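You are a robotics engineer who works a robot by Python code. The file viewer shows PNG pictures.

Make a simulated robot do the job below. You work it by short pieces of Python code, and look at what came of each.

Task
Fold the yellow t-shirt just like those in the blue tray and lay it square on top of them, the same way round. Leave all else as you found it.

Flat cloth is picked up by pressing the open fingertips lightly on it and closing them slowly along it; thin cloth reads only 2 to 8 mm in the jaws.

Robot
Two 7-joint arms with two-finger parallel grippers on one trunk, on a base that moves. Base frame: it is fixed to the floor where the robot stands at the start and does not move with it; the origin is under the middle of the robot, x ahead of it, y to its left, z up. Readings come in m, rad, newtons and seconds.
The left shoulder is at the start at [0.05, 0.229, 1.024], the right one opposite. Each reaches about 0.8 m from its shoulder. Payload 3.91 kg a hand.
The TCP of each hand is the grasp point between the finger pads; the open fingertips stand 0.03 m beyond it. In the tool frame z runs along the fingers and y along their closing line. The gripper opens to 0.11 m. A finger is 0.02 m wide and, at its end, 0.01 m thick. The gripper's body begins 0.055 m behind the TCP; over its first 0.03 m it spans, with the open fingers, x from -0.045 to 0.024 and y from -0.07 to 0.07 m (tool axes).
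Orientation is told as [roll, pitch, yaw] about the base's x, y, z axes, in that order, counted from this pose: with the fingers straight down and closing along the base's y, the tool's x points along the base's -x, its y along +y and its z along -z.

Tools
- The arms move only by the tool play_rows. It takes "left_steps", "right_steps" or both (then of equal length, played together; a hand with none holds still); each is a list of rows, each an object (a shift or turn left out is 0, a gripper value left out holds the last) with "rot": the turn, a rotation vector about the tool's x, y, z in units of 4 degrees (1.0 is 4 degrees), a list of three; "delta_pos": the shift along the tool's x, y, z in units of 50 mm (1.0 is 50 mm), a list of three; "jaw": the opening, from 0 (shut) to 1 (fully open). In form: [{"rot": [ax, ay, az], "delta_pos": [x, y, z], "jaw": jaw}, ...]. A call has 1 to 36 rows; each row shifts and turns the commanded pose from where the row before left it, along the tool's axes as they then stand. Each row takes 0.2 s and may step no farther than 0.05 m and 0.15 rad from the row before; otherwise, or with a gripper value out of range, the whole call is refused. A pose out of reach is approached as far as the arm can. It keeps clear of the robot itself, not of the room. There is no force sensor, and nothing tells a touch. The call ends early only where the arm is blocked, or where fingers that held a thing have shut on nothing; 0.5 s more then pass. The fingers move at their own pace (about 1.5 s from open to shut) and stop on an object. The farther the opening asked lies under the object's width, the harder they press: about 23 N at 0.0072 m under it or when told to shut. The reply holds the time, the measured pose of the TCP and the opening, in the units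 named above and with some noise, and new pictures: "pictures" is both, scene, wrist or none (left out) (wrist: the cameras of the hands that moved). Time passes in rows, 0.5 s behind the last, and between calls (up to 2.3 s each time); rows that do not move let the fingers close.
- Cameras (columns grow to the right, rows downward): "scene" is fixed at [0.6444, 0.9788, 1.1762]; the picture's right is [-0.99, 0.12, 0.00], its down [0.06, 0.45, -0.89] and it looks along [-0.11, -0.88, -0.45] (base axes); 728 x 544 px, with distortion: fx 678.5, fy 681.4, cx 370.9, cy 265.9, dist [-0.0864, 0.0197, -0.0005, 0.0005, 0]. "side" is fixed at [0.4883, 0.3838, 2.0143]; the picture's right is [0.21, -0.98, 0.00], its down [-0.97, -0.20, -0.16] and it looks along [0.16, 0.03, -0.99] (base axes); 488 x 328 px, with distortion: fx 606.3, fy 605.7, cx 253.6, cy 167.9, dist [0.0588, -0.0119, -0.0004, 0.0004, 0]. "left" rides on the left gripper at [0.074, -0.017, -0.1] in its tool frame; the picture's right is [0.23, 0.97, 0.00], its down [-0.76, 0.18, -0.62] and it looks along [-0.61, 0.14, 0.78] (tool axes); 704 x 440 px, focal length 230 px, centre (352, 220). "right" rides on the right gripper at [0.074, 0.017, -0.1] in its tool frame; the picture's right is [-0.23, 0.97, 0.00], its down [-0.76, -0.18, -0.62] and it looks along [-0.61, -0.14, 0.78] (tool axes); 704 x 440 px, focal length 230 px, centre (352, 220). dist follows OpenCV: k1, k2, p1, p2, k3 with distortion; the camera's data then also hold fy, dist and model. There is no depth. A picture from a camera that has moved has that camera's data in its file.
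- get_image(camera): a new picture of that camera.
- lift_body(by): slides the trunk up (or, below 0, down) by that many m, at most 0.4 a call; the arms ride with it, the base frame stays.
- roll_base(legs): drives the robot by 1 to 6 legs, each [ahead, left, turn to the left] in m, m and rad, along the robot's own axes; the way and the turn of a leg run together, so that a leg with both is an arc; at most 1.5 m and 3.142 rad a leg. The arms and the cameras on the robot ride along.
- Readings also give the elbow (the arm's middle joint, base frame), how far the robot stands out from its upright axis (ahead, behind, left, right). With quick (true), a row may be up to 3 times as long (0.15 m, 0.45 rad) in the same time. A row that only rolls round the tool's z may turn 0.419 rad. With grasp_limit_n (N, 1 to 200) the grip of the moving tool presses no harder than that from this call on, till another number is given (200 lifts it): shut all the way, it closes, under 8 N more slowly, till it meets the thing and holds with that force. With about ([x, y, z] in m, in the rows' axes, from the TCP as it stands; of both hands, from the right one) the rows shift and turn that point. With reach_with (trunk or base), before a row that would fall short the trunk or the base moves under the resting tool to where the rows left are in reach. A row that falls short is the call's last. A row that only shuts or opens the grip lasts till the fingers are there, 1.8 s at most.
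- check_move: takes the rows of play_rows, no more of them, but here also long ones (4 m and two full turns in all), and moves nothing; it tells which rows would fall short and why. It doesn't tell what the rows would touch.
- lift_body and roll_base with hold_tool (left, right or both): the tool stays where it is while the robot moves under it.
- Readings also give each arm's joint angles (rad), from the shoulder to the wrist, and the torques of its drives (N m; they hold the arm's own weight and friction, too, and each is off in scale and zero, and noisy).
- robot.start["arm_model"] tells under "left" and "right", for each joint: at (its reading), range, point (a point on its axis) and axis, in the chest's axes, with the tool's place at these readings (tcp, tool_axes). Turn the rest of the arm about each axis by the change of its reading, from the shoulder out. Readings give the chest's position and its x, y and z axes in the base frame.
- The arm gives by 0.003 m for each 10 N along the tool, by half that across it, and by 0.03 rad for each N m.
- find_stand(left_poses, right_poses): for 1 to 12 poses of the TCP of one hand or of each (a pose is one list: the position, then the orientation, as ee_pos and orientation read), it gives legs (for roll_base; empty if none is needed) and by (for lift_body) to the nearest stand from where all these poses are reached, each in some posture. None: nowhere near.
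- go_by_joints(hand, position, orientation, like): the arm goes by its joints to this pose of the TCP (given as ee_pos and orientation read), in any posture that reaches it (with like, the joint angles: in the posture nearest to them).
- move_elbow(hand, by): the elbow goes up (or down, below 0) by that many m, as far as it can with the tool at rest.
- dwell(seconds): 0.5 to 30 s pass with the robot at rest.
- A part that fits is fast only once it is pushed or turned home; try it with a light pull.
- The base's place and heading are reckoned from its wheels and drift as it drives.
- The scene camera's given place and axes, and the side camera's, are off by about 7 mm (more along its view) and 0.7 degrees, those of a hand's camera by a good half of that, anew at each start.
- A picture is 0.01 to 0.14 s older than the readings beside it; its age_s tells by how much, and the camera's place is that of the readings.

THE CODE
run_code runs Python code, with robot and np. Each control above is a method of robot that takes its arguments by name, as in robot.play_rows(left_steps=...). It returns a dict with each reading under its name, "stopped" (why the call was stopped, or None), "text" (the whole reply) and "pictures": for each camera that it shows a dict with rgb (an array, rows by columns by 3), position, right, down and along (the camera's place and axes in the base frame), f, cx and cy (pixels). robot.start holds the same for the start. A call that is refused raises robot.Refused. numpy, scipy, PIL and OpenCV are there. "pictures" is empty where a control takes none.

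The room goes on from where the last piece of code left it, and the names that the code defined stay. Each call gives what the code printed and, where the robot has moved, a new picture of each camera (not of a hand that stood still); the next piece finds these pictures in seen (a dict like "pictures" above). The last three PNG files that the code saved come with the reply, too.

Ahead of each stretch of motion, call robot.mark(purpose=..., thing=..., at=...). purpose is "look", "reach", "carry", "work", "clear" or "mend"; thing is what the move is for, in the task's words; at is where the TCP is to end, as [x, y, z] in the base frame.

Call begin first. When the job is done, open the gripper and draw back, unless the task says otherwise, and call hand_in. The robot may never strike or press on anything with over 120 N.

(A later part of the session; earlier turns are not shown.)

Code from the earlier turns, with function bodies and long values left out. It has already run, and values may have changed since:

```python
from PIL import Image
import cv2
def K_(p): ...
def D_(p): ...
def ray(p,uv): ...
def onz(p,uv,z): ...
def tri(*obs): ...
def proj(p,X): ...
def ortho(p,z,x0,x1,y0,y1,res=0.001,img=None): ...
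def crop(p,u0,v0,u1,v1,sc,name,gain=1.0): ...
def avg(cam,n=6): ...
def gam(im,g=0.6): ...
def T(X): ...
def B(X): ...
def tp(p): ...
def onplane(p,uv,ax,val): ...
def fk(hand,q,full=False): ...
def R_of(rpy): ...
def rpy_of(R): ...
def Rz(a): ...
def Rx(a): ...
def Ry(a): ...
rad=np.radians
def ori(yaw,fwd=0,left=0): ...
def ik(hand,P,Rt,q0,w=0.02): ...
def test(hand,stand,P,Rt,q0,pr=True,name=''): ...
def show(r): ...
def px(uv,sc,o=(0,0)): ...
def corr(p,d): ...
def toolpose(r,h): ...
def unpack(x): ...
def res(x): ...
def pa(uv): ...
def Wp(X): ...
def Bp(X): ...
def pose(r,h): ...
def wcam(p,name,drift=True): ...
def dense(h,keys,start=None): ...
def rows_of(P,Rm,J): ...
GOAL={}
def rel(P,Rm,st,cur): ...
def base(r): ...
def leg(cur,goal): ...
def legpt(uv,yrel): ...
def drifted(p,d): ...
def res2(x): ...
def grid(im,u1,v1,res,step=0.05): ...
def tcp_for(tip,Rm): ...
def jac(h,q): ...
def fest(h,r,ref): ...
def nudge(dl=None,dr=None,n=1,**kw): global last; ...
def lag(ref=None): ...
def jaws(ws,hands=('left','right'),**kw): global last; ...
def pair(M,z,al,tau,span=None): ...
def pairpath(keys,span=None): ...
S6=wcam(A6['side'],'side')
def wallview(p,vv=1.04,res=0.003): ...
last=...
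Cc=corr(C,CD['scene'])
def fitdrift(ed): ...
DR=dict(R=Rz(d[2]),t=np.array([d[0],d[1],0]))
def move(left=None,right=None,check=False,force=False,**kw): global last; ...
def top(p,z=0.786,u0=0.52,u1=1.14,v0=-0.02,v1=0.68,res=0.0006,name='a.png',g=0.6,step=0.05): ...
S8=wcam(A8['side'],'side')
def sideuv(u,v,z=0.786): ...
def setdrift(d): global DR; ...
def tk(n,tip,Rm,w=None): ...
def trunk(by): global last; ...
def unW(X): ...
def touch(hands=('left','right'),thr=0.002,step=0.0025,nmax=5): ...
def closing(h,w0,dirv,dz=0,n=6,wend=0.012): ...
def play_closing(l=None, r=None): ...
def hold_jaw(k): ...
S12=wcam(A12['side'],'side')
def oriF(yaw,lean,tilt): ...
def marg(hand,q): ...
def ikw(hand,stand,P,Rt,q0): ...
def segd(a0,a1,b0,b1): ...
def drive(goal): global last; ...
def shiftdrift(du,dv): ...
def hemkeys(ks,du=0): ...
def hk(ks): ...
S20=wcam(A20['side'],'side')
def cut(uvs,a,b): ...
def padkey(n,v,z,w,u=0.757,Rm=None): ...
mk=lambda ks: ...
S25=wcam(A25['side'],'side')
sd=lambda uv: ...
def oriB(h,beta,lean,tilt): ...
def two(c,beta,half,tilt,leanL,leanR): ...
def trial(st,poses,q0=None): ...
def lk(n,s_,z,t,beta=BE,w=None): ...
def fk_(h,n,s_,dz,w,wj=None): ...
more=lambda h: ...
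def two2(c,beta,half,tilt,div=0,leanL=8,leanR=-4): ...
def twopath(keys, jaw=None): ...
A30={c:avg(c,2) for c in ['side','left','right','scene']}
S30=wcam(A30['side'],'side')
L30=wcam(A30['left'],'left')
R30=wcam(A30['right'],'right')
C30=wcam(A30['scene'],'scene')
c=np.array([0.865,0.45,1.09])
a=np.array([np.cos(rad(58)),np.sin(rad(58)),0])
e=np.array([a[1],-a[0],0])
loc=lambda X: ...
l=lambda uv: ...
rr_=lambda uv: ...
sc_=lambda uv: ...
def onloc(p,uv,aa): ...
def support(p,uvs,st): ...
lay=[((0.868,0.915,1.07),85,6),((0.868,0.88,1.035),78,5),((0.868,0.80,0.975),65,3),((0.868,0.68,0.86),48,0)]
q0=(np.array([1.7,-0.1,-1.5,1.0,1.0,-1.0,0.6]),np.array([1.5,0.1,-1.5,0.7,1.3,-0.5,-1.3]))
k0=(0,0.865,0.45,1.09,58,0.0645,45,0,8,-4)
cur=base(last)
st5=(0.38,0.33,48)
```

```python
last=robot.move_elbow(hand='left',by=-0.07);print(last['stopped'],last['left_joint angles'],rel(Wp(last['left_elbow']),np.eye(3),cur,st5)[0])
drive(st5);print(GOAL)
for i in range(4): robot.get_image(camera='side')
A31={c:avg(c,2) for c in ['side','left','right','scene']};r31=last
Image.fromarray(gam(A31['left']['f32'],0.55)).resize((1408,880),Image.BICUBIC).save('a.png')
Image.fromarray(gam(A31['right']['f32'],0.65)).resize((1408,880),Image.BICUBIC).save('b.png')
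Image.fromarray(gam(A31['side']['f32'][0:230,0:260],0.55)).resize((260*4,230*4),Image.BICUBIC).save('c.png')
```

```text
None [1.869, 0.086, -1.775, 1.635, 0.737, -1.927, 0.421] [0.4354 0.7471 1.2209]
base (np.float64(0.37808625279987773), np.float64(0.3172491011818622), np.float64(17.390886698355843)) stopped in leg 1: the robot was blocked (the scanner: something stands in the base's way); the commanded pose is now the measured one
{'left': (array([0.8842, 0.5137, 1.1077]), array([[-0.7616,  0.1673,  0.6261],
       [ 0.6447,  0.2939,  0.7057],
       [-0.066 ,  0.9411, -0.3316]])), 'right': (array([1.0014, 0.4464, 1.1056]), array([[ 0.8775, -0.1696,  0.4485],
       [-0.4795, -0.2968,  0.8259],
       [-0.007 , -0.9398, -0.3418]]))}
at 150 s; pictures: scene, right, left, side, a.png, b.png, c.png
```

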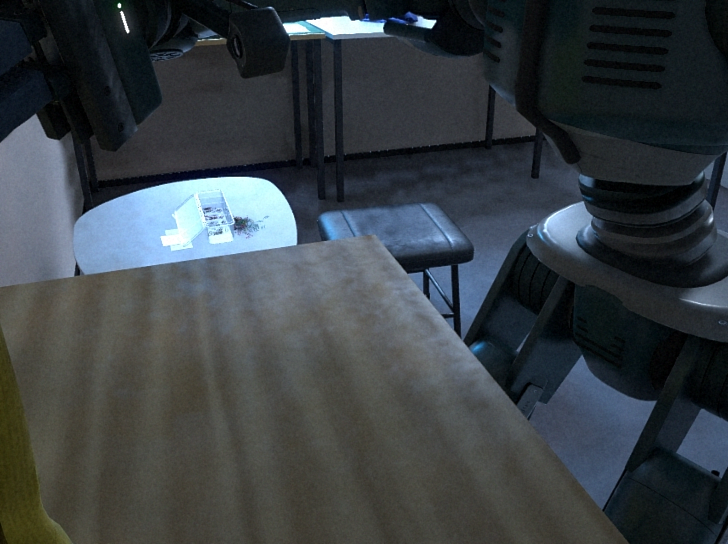

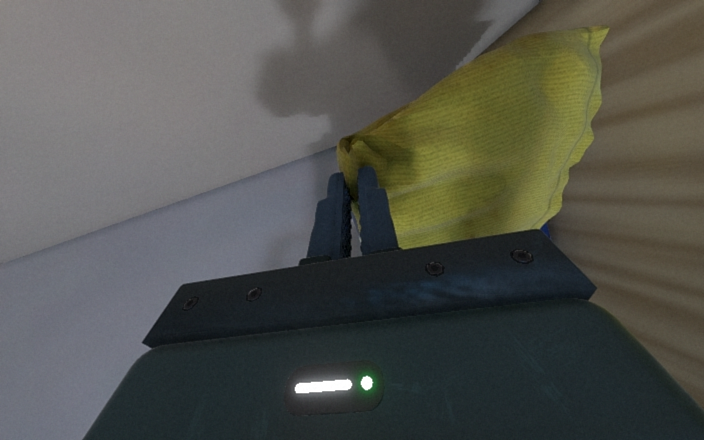

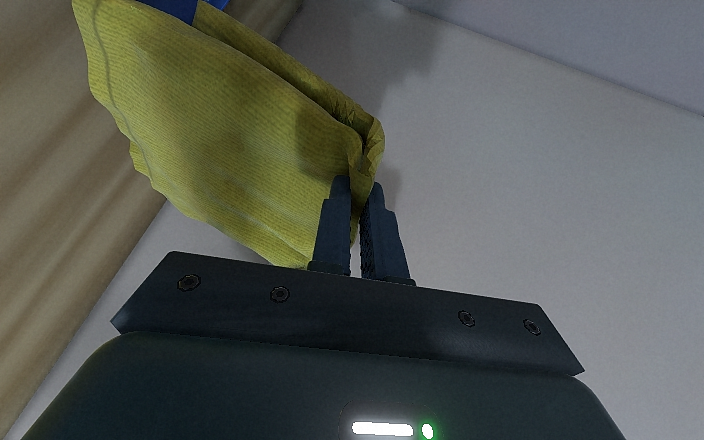

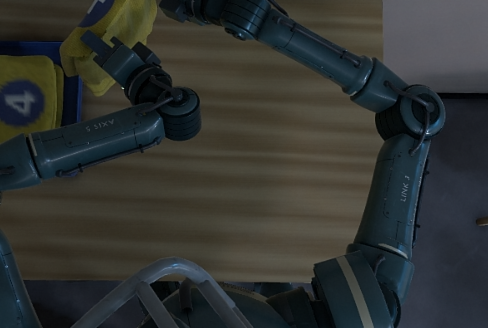

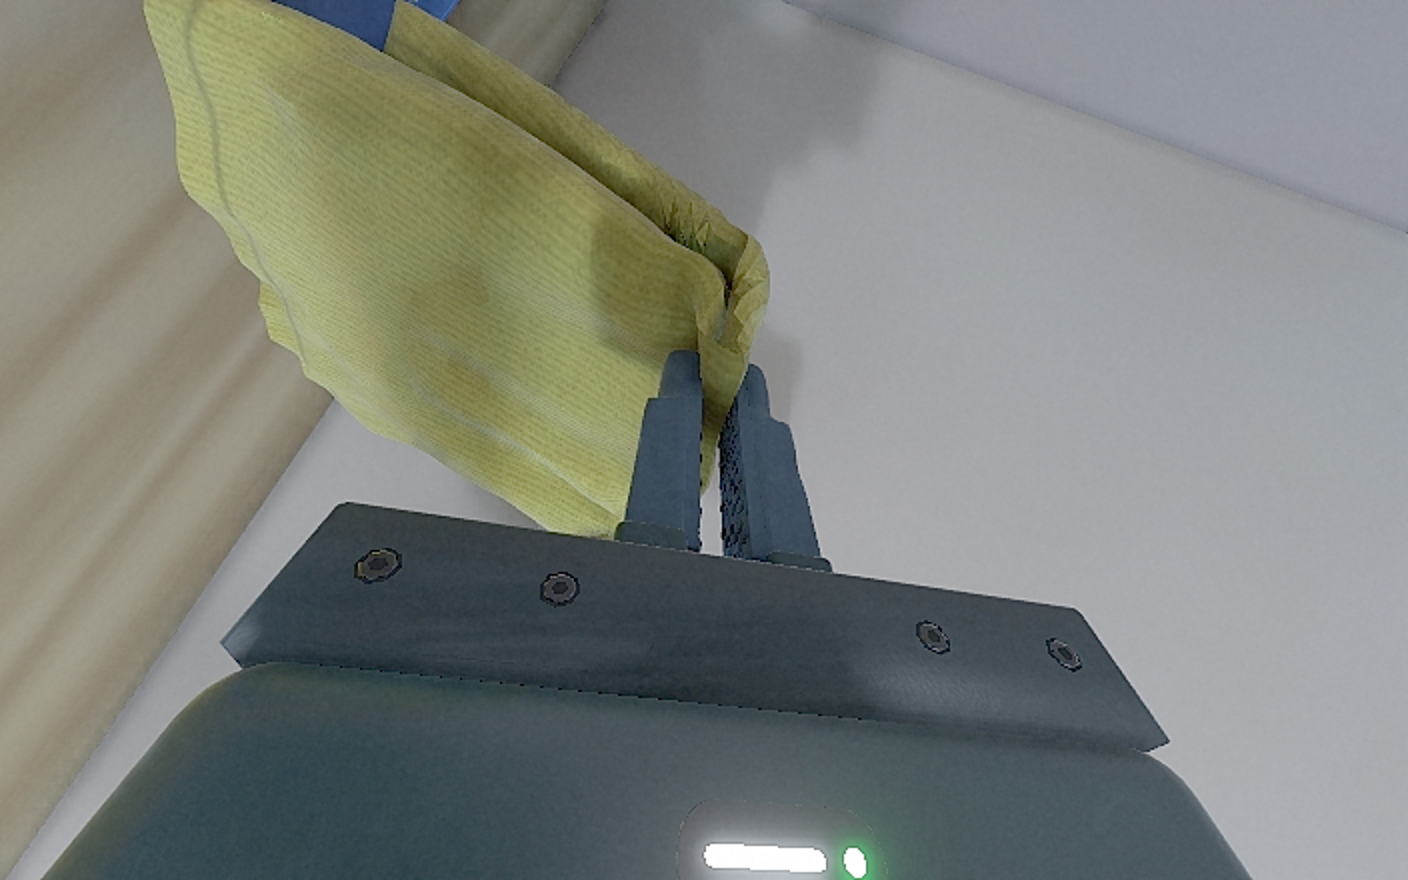

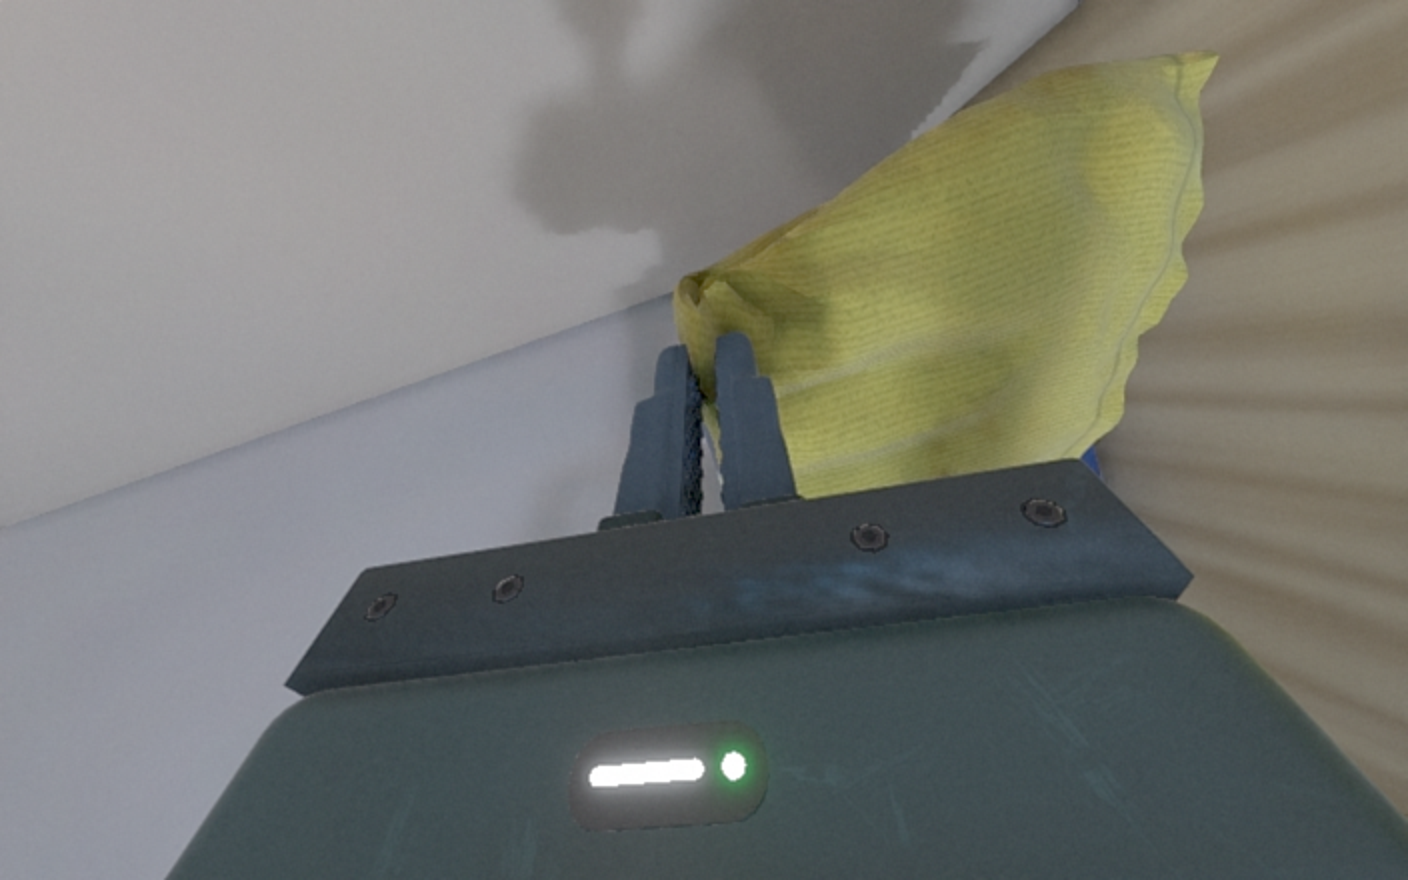

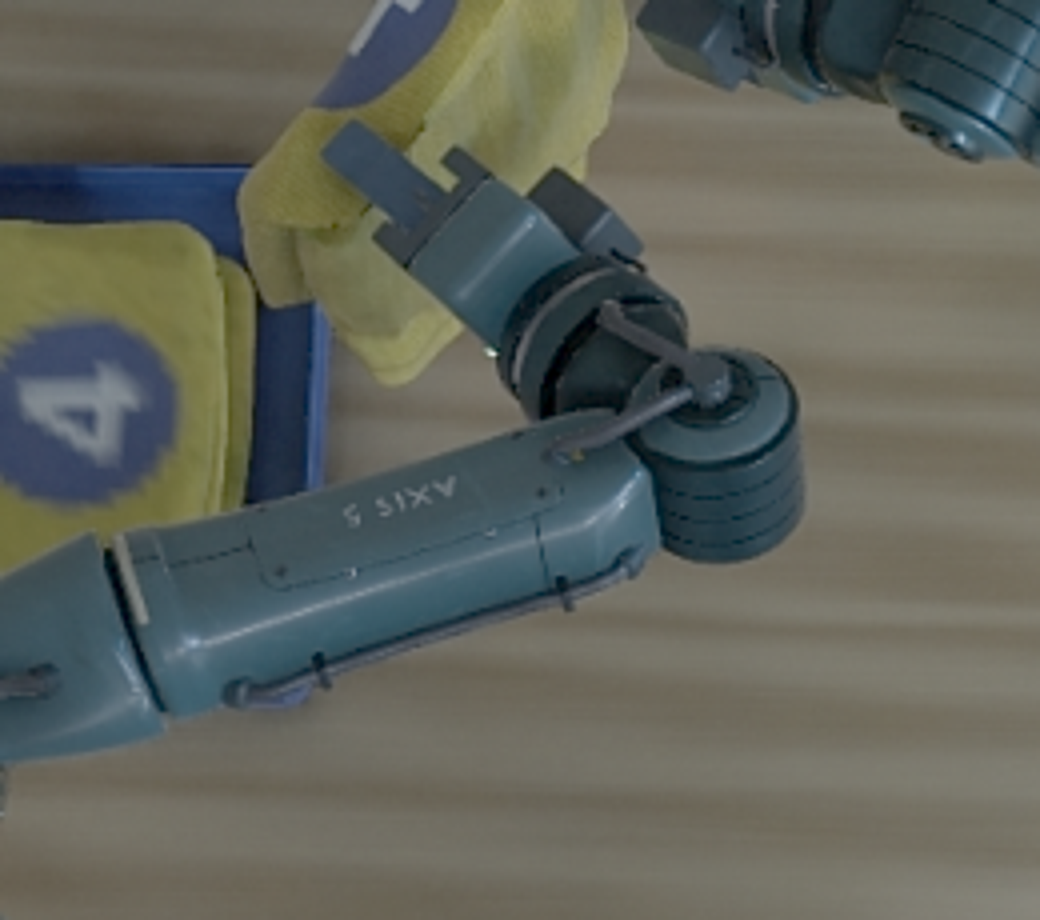

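```python
import inspect
print(last['text'][:1500])
print(base(last), DR)
for c in ('scene','side'):
    p=robot.get_image(camera=c)
    Image.fromarray(p['pictures'][c]['rgb']).save(c+'_now.png')
```

```text
time_s: 149.7
left_ee_pos: [0.78, 0.6676, 1.1077]
left_orientation: [1.232, -0.066, -0.529]
left_gripper_width: 0.0083
left_joint angles: [1.871, 0.086, -1.777, 1.637, 0.74, -1.925, 0.422]
left_joint torques: [19.82, 1.46, 5.54, -1.55, -0.87, -0.47, 0.14]
left_elbow: [0.513, 0.7551, 1.222]
right_ee_pos: [0.9071, 0.6215, 1.1056]
right_orientation: [-1.222, -0.007, 2.815]
right_gripper_width: 0.007
right_joint angles: [1.358, 0.632, -1.145, 1.571, 1.218, -0.651, -1.386]
right_joint torques: [16.11, 0.72, 7.08, 0.99, -0.33, 0.84, -0.11]
right_elbow: [0.77, 0.1748, 1.0869]
trunk travel left (down, up): [-0.354, 0.149]
robot x, y, heading: [0.3154, 0.3867, 0.477]
stands out: [0.67, 0.3, 0.3, 0.47]
chest position: [0.3139, 0.3849, 1.1338]
chest axes: [[0.8861, 0.4635, -0.0001], [-0.4635, 0.8861, 0.0], [0.0001, 0.0, 1.0]]
stopped in leg 1: the robot was blocked (the scanner: something stands in the base's way); the commanded pose is now the measured one
(np.float64(0.37808625279987773), np.float64(0.3172491011818622), np.float64(17.390886698355843)) {'R': array([[ 0.9997, -0.0245,  0.    ],
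       [ 0.0245,  0.9997,  0.    ],
       [ 0.    ,  0.    ,  1.    ]]), 't': array([ 0.0007, -0.0092,  0.    ])}
at 150 s; pictures: scene_now.png, side_now.png
```

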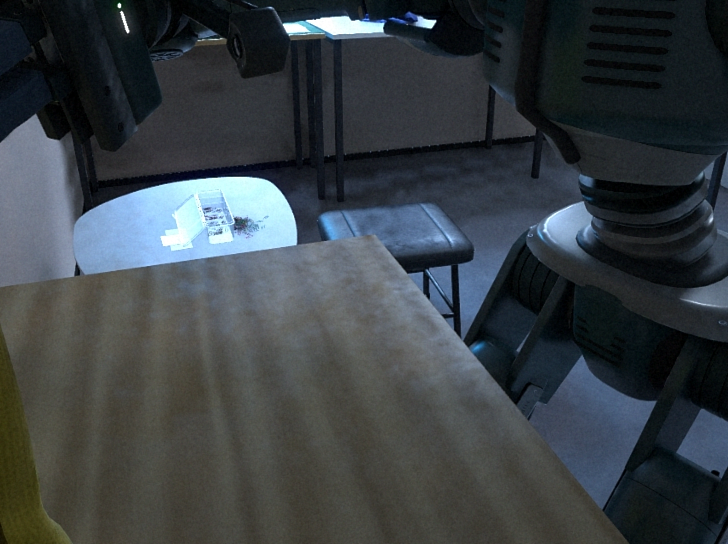

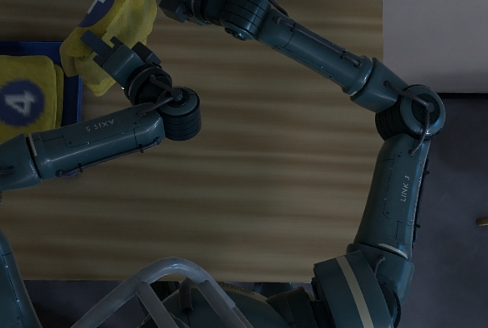

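```python
print(robot.start.get('stands out'))
q0=(np.array(last['left_joint angles']),np.array(last['right_joint angles']))
print([ (j['range']) for j in robot.start['arm_model']['left']['joints']] if 'joints' in robot.start['arm_model']['left'] else robot.start['arm_model']['left'].keys())
import time
def pathposes(lL,lR,tend=45):
    return [two2((0.871,0.80,1.10),85,0.0645,72,0,lL,lR),two2((0.871,0.91,1.08),91,0.0645,78,0,lL,lR),two2((0.871,0.88,1.035),91,0.0645,74,0,lL,lR),two2((0.871,0.80,0.975),91,0.0645,63,0,(lL+11)/2,(lR-1)/2),two2((0.871,0.74,0.92),91,0.0645,53,0,11,-1),two2((0.871,0.68,0.86),91,0.0645,tend,0,11,-1)]
t0=time.time()
for st in [(0.385,0.295,45,1.134),(0.385,0.295,52,1.134),(0.385,0.295,58,1.134)]:
    print(st)
    for s in trial(st,pathposes(16,8),q0): print('  ',s)
print(time.time()-t0)
```

```text
[0.41, 0.3, 0.59, 0.3]
dict_keys(['at', 'range', 'point', 'axis', 'slides', 'tcp', 'tool_axes'])
(0.385, 0.295, 45, 1.134)
   0.000/0.000 m0.43/0.80 q4 1.44/1.23 d0.16 elL [0.45 0.72 1.21]
   0.000/0.011 m0.55/0.11 q4 1.15/0.14 d0.14 elL [0.46 0.73 1.18]
   0.000/0.000 m0.53/0.36 q4 1.21/0.50 d0.14 elL [0.46 0.73 1.16]
   0.000/0.000 m0.38/0.65 q4 1.26/0.96 d0.16 elL [0.48 0.71 1.14]
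   0.000/0.000 m0.34/0.79 q4 1.23/1.09 d0.17 elL [0.5  0.69 1.11]
   0.000/0.000 m0.29/0.92 q4 1.21/1.23 d0.17 elL [0.51 0.67 1.08]
(0.385, 0.295, 52, 1.134)
   0.000/0.000 m0.37/1.00 q4 1.28/1.40 d0.16 elL [0.44 0.69 1.21]
   0.000/0.000 m0.35/0.53 q4 0.94/0.62 d0.15 elL [0.45 0.69 1.17]
   0.000/0.000 m0.34/0.66 q4 1.01/0.85 d0.15 elL [0.45 0.69 1.15]
   0.000/0.000 m0.27/0.90 q4 1.09/1.17 d0.16 elL [0.47 0.68 1.13]
   0.000/0.000 m0.19/1.03 q4 1.06/1.27 d0.17 elL [0.49 0.66 1.1 ]
   0.000/0.000 m0.12/1.13 q4 1.05/1.39 d0.17 elL [0.49 0.64 1.07]
(0.385, 0.295, 58, 1.134)
   0.000/0.000 m0.22/0.99 q4 1.15/1.52 d0.16 elL [0.44 0.67 1.2 ]
   0.000/0.000 m0.15/0.78 q4 0.72/0.88 d0.16 elL [0.45 0.66 1.16]
   0.000/0.000 m0.16/0.89 q4 0.82/1.05 d0.16 elL [0.45 0.66 1.14]
   0.000/0.000 m0.10/1.12 q4 0.92/1.31 d0.17 elL [0.46 0.65 1.12]
   0.000/0.000 m0.03/1.11 q4 0.90/1.40 d0.17 elL [0.48 0.63 1.09]
   0.005/0.000 m0.01/1.01 q4 0.95/1.50 d0.18 elL [0.47 0.61 1.04]
0.953068733215332
at 150 s; pictures: none, as the robot has not moved
```

```python
cur=base(last);goal=(0.385,0.295,50)
pl,_=rel(GOAL['left'][0],GOAL['left'][1],cur,goal);pr,_=rel(GOAL['right'][0],GOAL['right'][1],cur,goal);el,_=rel(Wp(last['left_elbow']),np.eye(3),cur,goal)
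print(pl,pr,el)
robot.mark(purpose='carry',thing='yellow t-shirt',at=Bp(pl).tolist())
drive(goal)
print(last['text'])
print(GOAL['left'][0],GOAL['right'][0])
```

```text
[0.7054 0.7333 1.1077] [0.8405 0.7397 1.1056] [0.4253 0.7111 1.222 ]
base (np.float64(0.37808625279987773), np.float64(0.3172491011818622), np.float64(17.620069816408172)) stopped in leg 1: the robot was blocked (the scanner: something stands in the base's way); the commanded pose is now the measured one
time_s: 151.9
left_ee_pos: [0.7791, 0.6691, 1.1075]
left_orientation: [1.232, -0.066, -0.525]
left_gripper_width: 0.0083
left_joint angles: [1.871, 0.086, -1.777, 1.637, 0.74, -1.925, 0.422]
left_joint torques: [19.82, 1.52, 5.55, -1.51, -0.88, -0.46, 0.15]
left_elbow: [0.5109, 0.756, 1.2219]
right_ee_pos: [0.906, 0.6235, 1.1056]
right_orientation: [-1.222, -0.007, 2.819]
right_gripper_width: 0.007
right_joint angles: [1.358, 0.632, -1.145, 1.571, 1.218, -0.653, -1.386]
right_joint torques: [15.97, 0.38, 7.0, 0.88, -0.38, 0.85, -0.04]
right_elbow: [0.7711, 0.1761, 1.087]
trunk travel left (down, up): [-0.354, 0.149]
robot x, y, heading: [0.3154, 0.3867, 0.481]
stands out: [0.67, 0.3, 0.3, 0.47]
chest position: [0.3139, 0.3849, 1.1338]
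chest axes: [[0.8845, 0.4666, -0.0001], [-0.4666, 0.8845, 0.0], [0.0001, 0.0, 1.0]]
stopped in leg 1: the robot was blocked (the scanner: something stands in the base's way); the commanded pose is now the measured one
[0.8836 0.5154 1.1075] [1.0007 0.4486 1.1056]
at 152 s; pictures: scene, side
```

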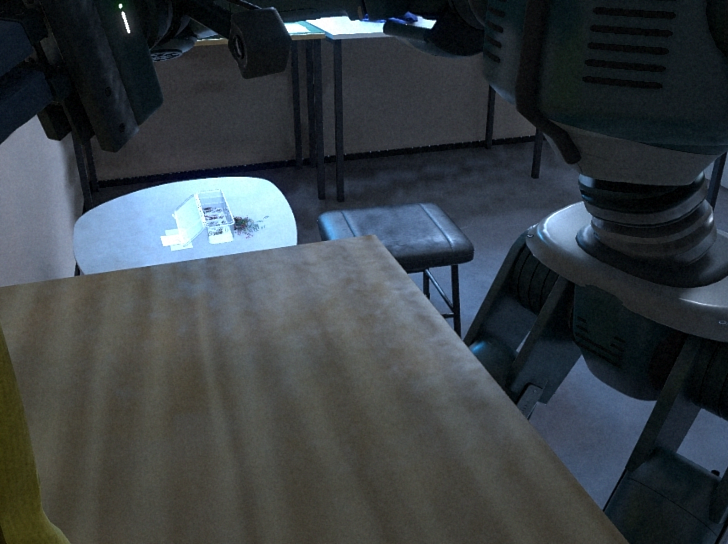

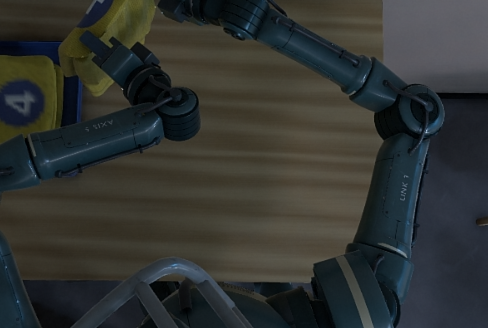

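```python
st=robot.start['pictures']
print(st.keys())
def g8(a,g=0.5): return np.clip(255*(np.asarray(a,float)/255)**g,0,255).astype(np.uint8)
a=g8(st['scene']['rgb']);b=g8(avg('scene',6)['f32'])
Image.fromarray(np.hstack([a,b])).save('a.png')
a=g8(st['side']['rgb']);b=g8(avg('side',6)['f32'])
Image.fromarray(cv2.resize(np.hstack([a,b]),None,fx=1.8,fy=1.8,interpolation=cv2.INTER_CUBIC)).save('b.png')
a=g8(avg('left',4)['f32']);b=g8(avg('right',4)['f32'])
c=g8(st['left']['rgb']);d=g8(st['right']['rgb'])
Image.fromarray(np.vstack([np.hstack([a,b]),np.hstack([c,d])])).save('c.png')
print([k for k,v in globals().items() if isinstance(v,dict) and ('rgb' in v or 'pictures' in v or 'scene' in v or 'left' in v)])
```

```text
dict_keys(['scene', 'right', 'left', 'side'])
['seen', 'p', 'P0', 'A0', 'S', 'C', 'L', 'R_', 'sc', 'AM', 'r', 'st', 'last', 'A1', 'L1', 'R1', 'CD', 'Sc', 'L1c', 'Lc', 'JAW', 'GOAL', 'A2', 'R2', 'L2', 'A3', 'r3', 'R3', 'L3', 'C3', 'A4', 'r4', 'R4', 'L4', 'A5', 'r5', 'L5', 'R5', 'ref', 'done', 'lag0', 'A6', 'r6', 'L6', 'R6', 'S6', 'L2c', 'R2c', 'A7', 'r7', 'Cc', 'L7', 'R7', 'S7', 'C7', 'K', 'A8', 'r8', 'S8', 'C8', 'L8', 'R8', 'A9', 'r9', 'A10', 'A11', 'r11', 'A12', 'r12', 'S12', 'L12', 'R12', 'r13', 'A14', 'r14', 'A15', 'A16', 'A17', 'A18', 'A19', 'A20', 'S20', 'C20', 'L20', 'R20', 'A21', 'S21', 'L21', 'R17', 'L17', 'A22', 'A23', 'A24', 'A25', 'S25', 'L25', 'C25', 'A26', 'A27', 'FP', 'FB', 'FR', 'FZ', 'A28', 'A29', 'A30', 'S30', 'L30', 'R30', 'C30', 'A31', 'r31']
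at 152 s; pictures: a.png, b.png, c.png
```

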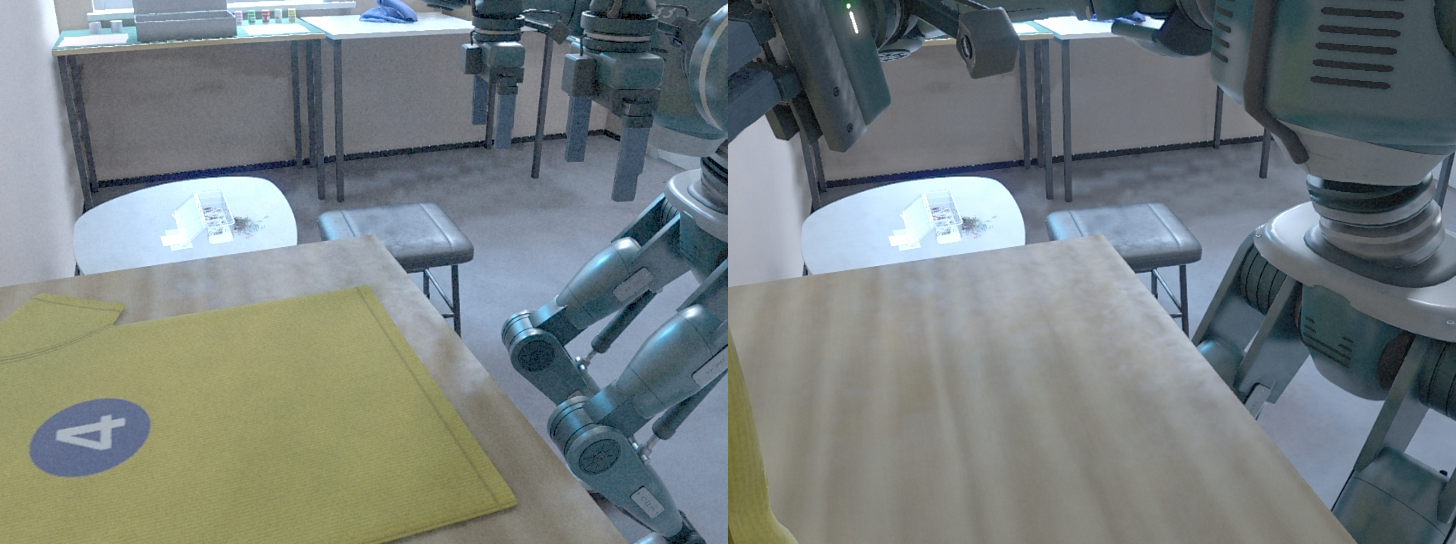

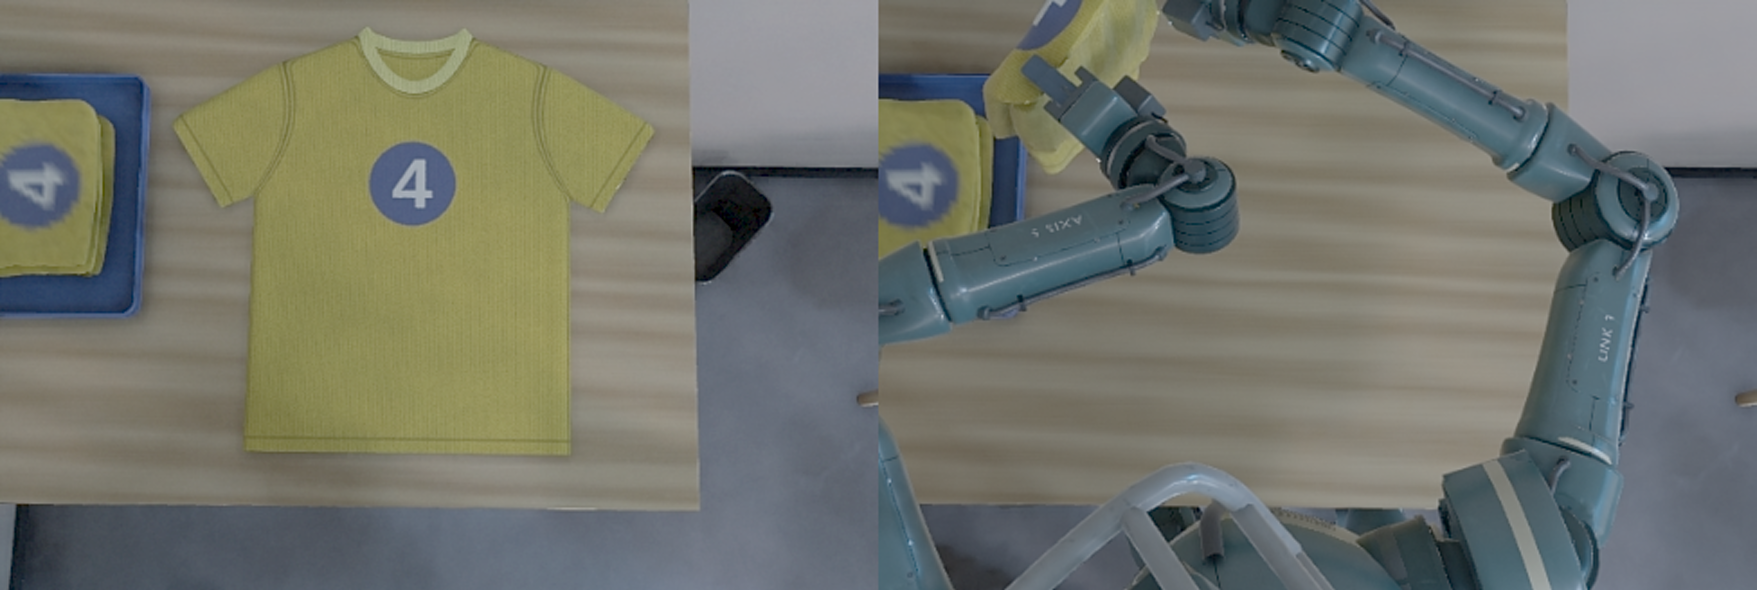

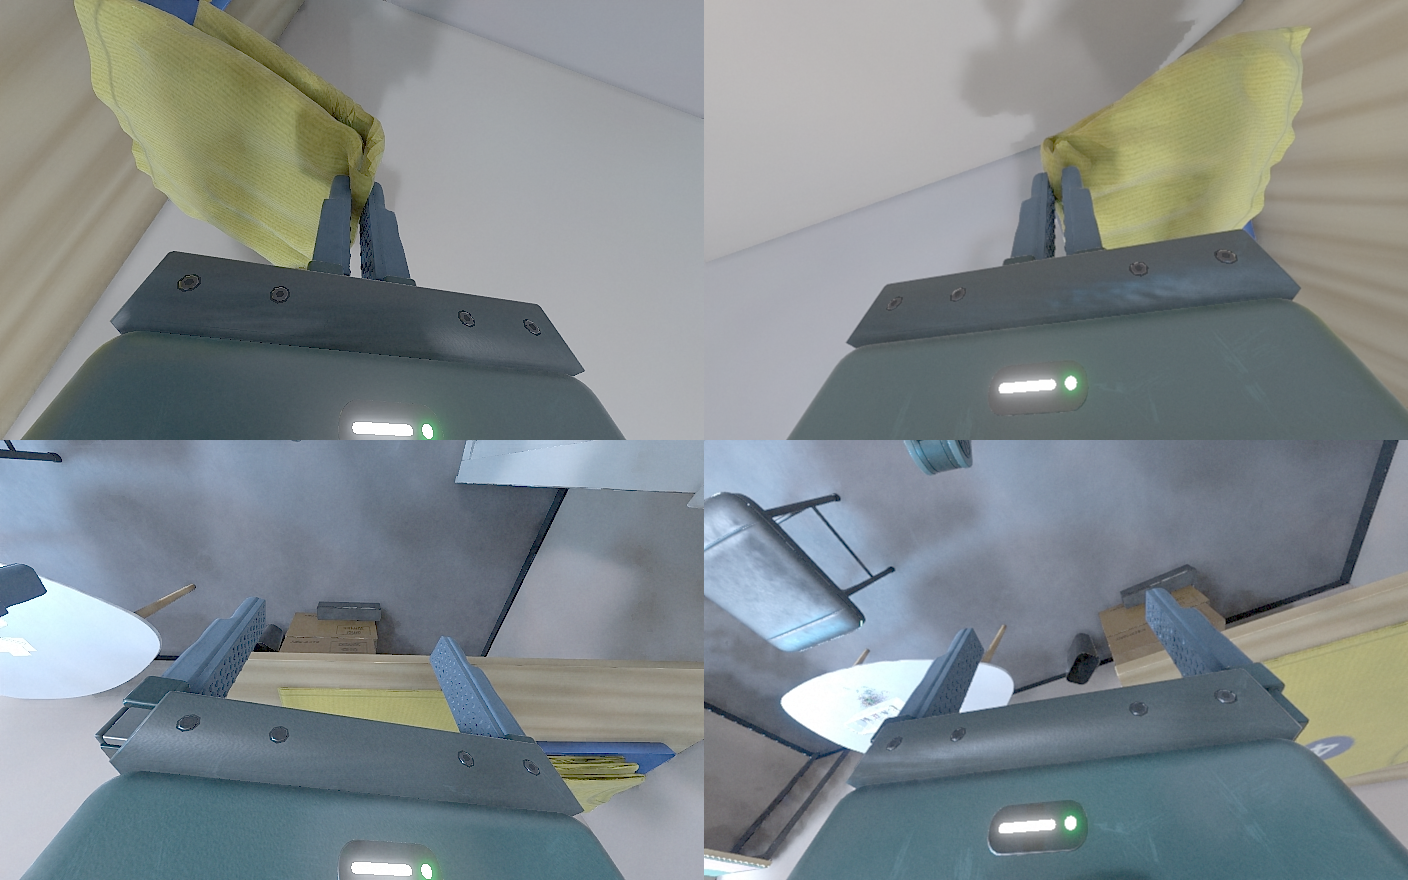

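```python
Ls=wcam(dict(st['left'],f32=st['left']['rgb'].astype(float)),'left',drift=False);Rs=wcam(dict(st['right'],f32=st['right']['rgb'].astype(float)),'right',drift=False)
print(Ls['position'],Rs['position'])
top(Ls,0.0,-0.2,1.25,-0.6,1.15,0.0016,'a.png',step=0.1)
top(Rs,0.0,-0.2,1.25,-0.6,1.15,0.0016,'b.png',step=0.1)
Image.fromarray(cv2.resize(g8(st['left']['rgb'][:240,200:],0.6),None,fx=3,fy=3,interpolation=cv2.INTER_CUBIC)).save('c.png')
```

```text
[0.3032 0.2643 1.062 ] [0.2803 0.0128 1.0293]
at 152 s; pictures: a.png, b.png, c.png
```

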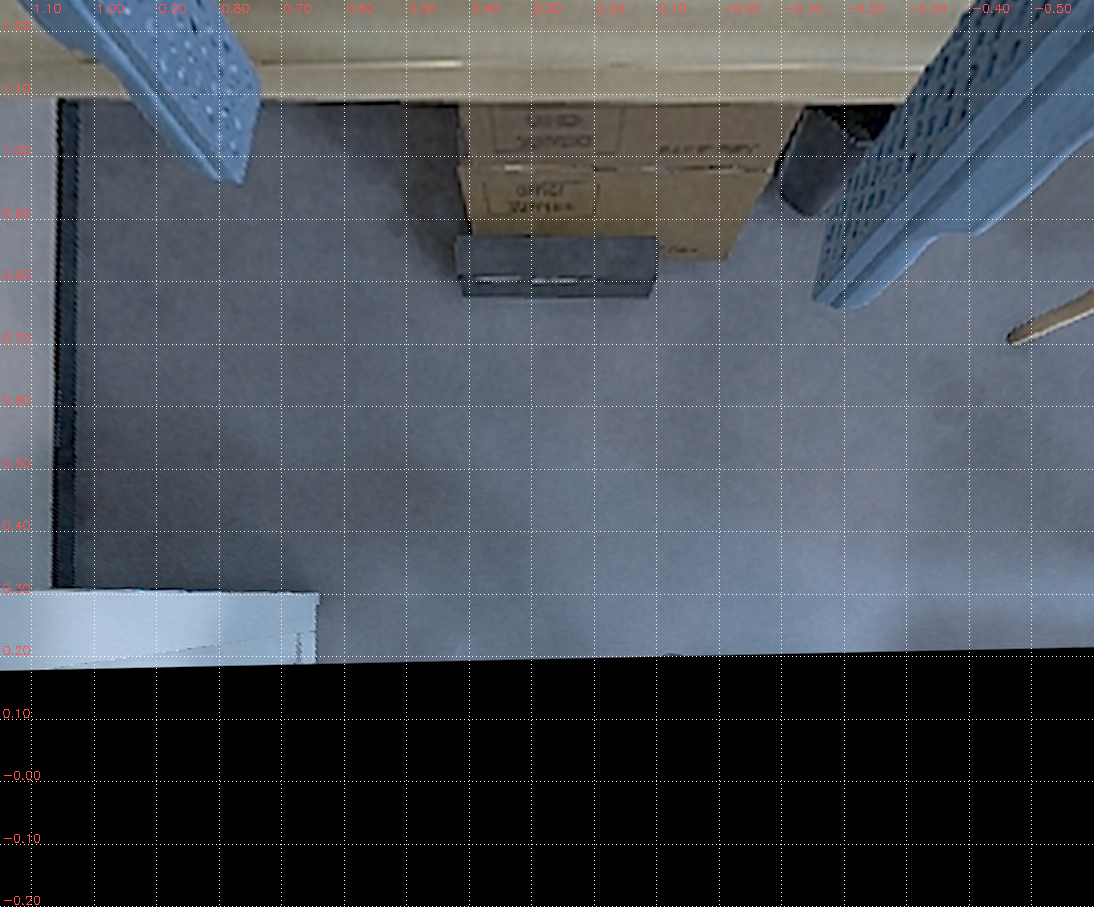

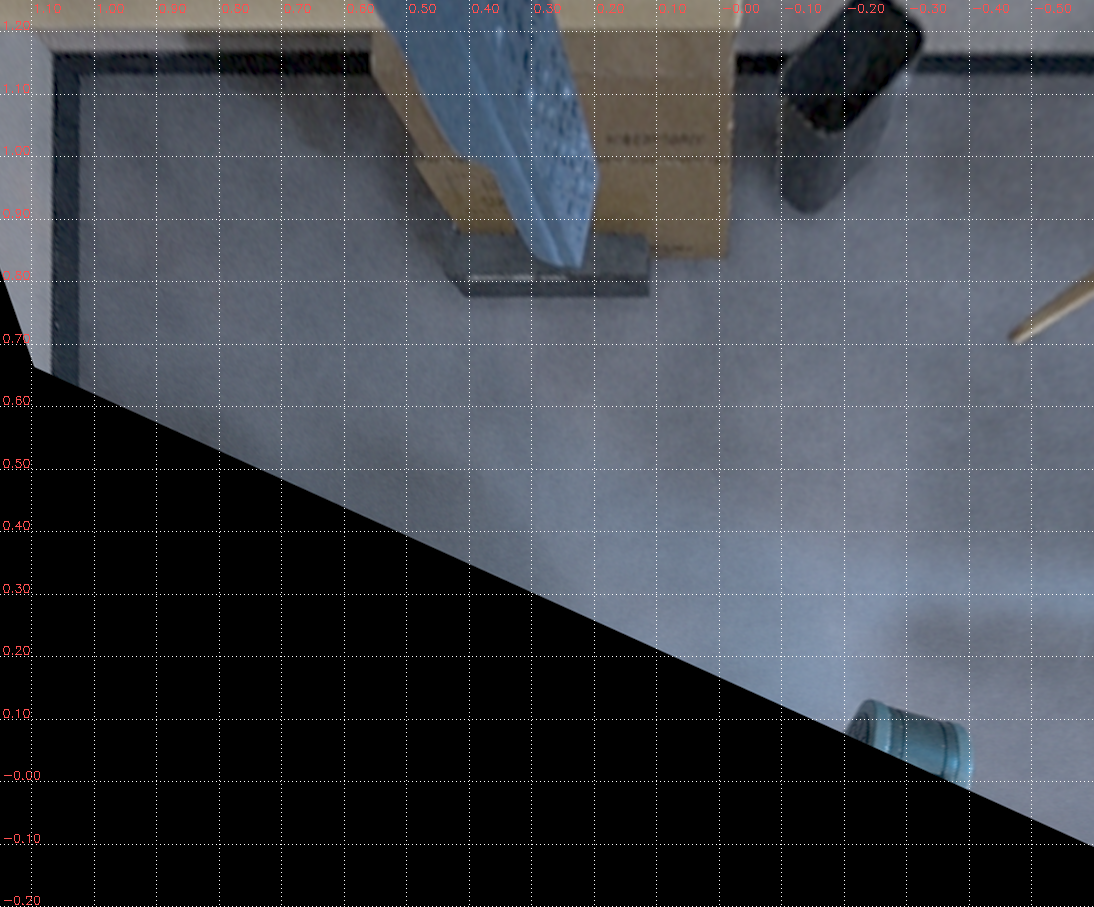

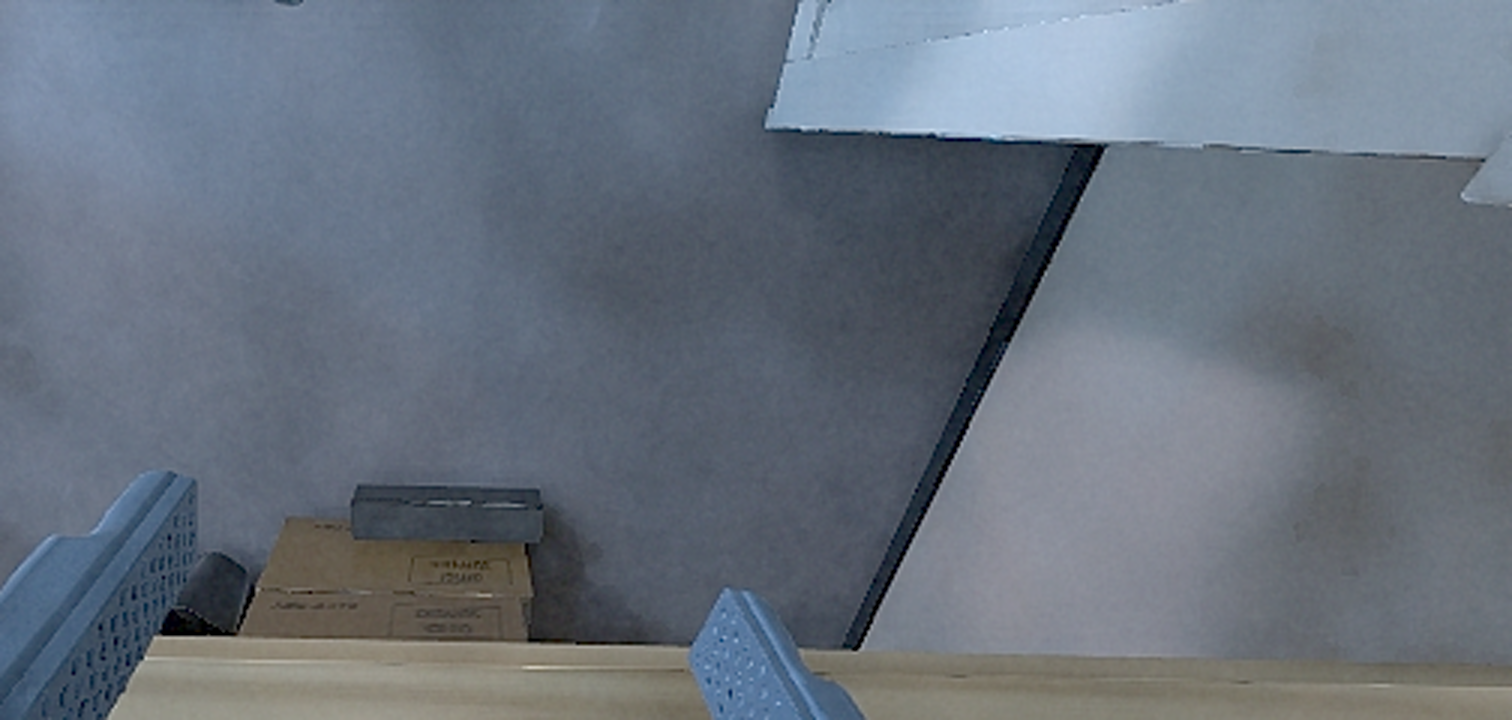

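```python
Sn=avg('side',16)
ims=[]
for n,p_ in [('now',Sn),('S6',S6),('S8',S8),('S12',S12),('S20',S20),('S25',S25),('S30',S30)]:
    a=g8(p_.get('f32',p_['rgb'])[268:328],0.45);a=cv2.resize(a,None,fx=3,fy=3,interpolation=cv2.INTER_CUBIC);cv2.putText(a,n,(5,15),0,0.6,(255,0,0),1);ims.append(a)
Image.fromarray(np.vstack(ims)).save('a.png')
names=[k for k,v in globals().items() if isinstance(v,dict) and 'rgb' in v and v['rgb'].shape[:2]==(440,704) and k[0] in 'LR']
print(names)
ims=[]
for n in names:
    a=cv2.resize(g8(globals()[n]['rgb'],0.55),(352,220),interpolation=cv2.INTER_AREA);cv2.putText(a,n,(5,15),0,0.6,(255,0,0),1);ims.append(a)
while len(ims)%5: ims.append(np.zeros_like(ims[0]))
Image.fromarray(np.vstack([np.hstack(ims[i:i+5]) for i in range(0,len(ims),5)])).save('b.png')
```

```text
['L', 'R_', 'L1', 'R1', 'L1c', 'Lc', 'R2', 'L2', 'R3', 'L3', 'R4', 'L4', 'L5', 'R5', 'L6', 'R6', 'L2c', 'R2c', 'L7', 'R7', 'L8', 'R8', 'L12', 'R12', 'L20', 'R20', 'L21', 'R17', 'L17', 'L25', 'L30', 'R30', 'Ls', 'Rs']
at 152 s; pictures: a.png, b.png
```

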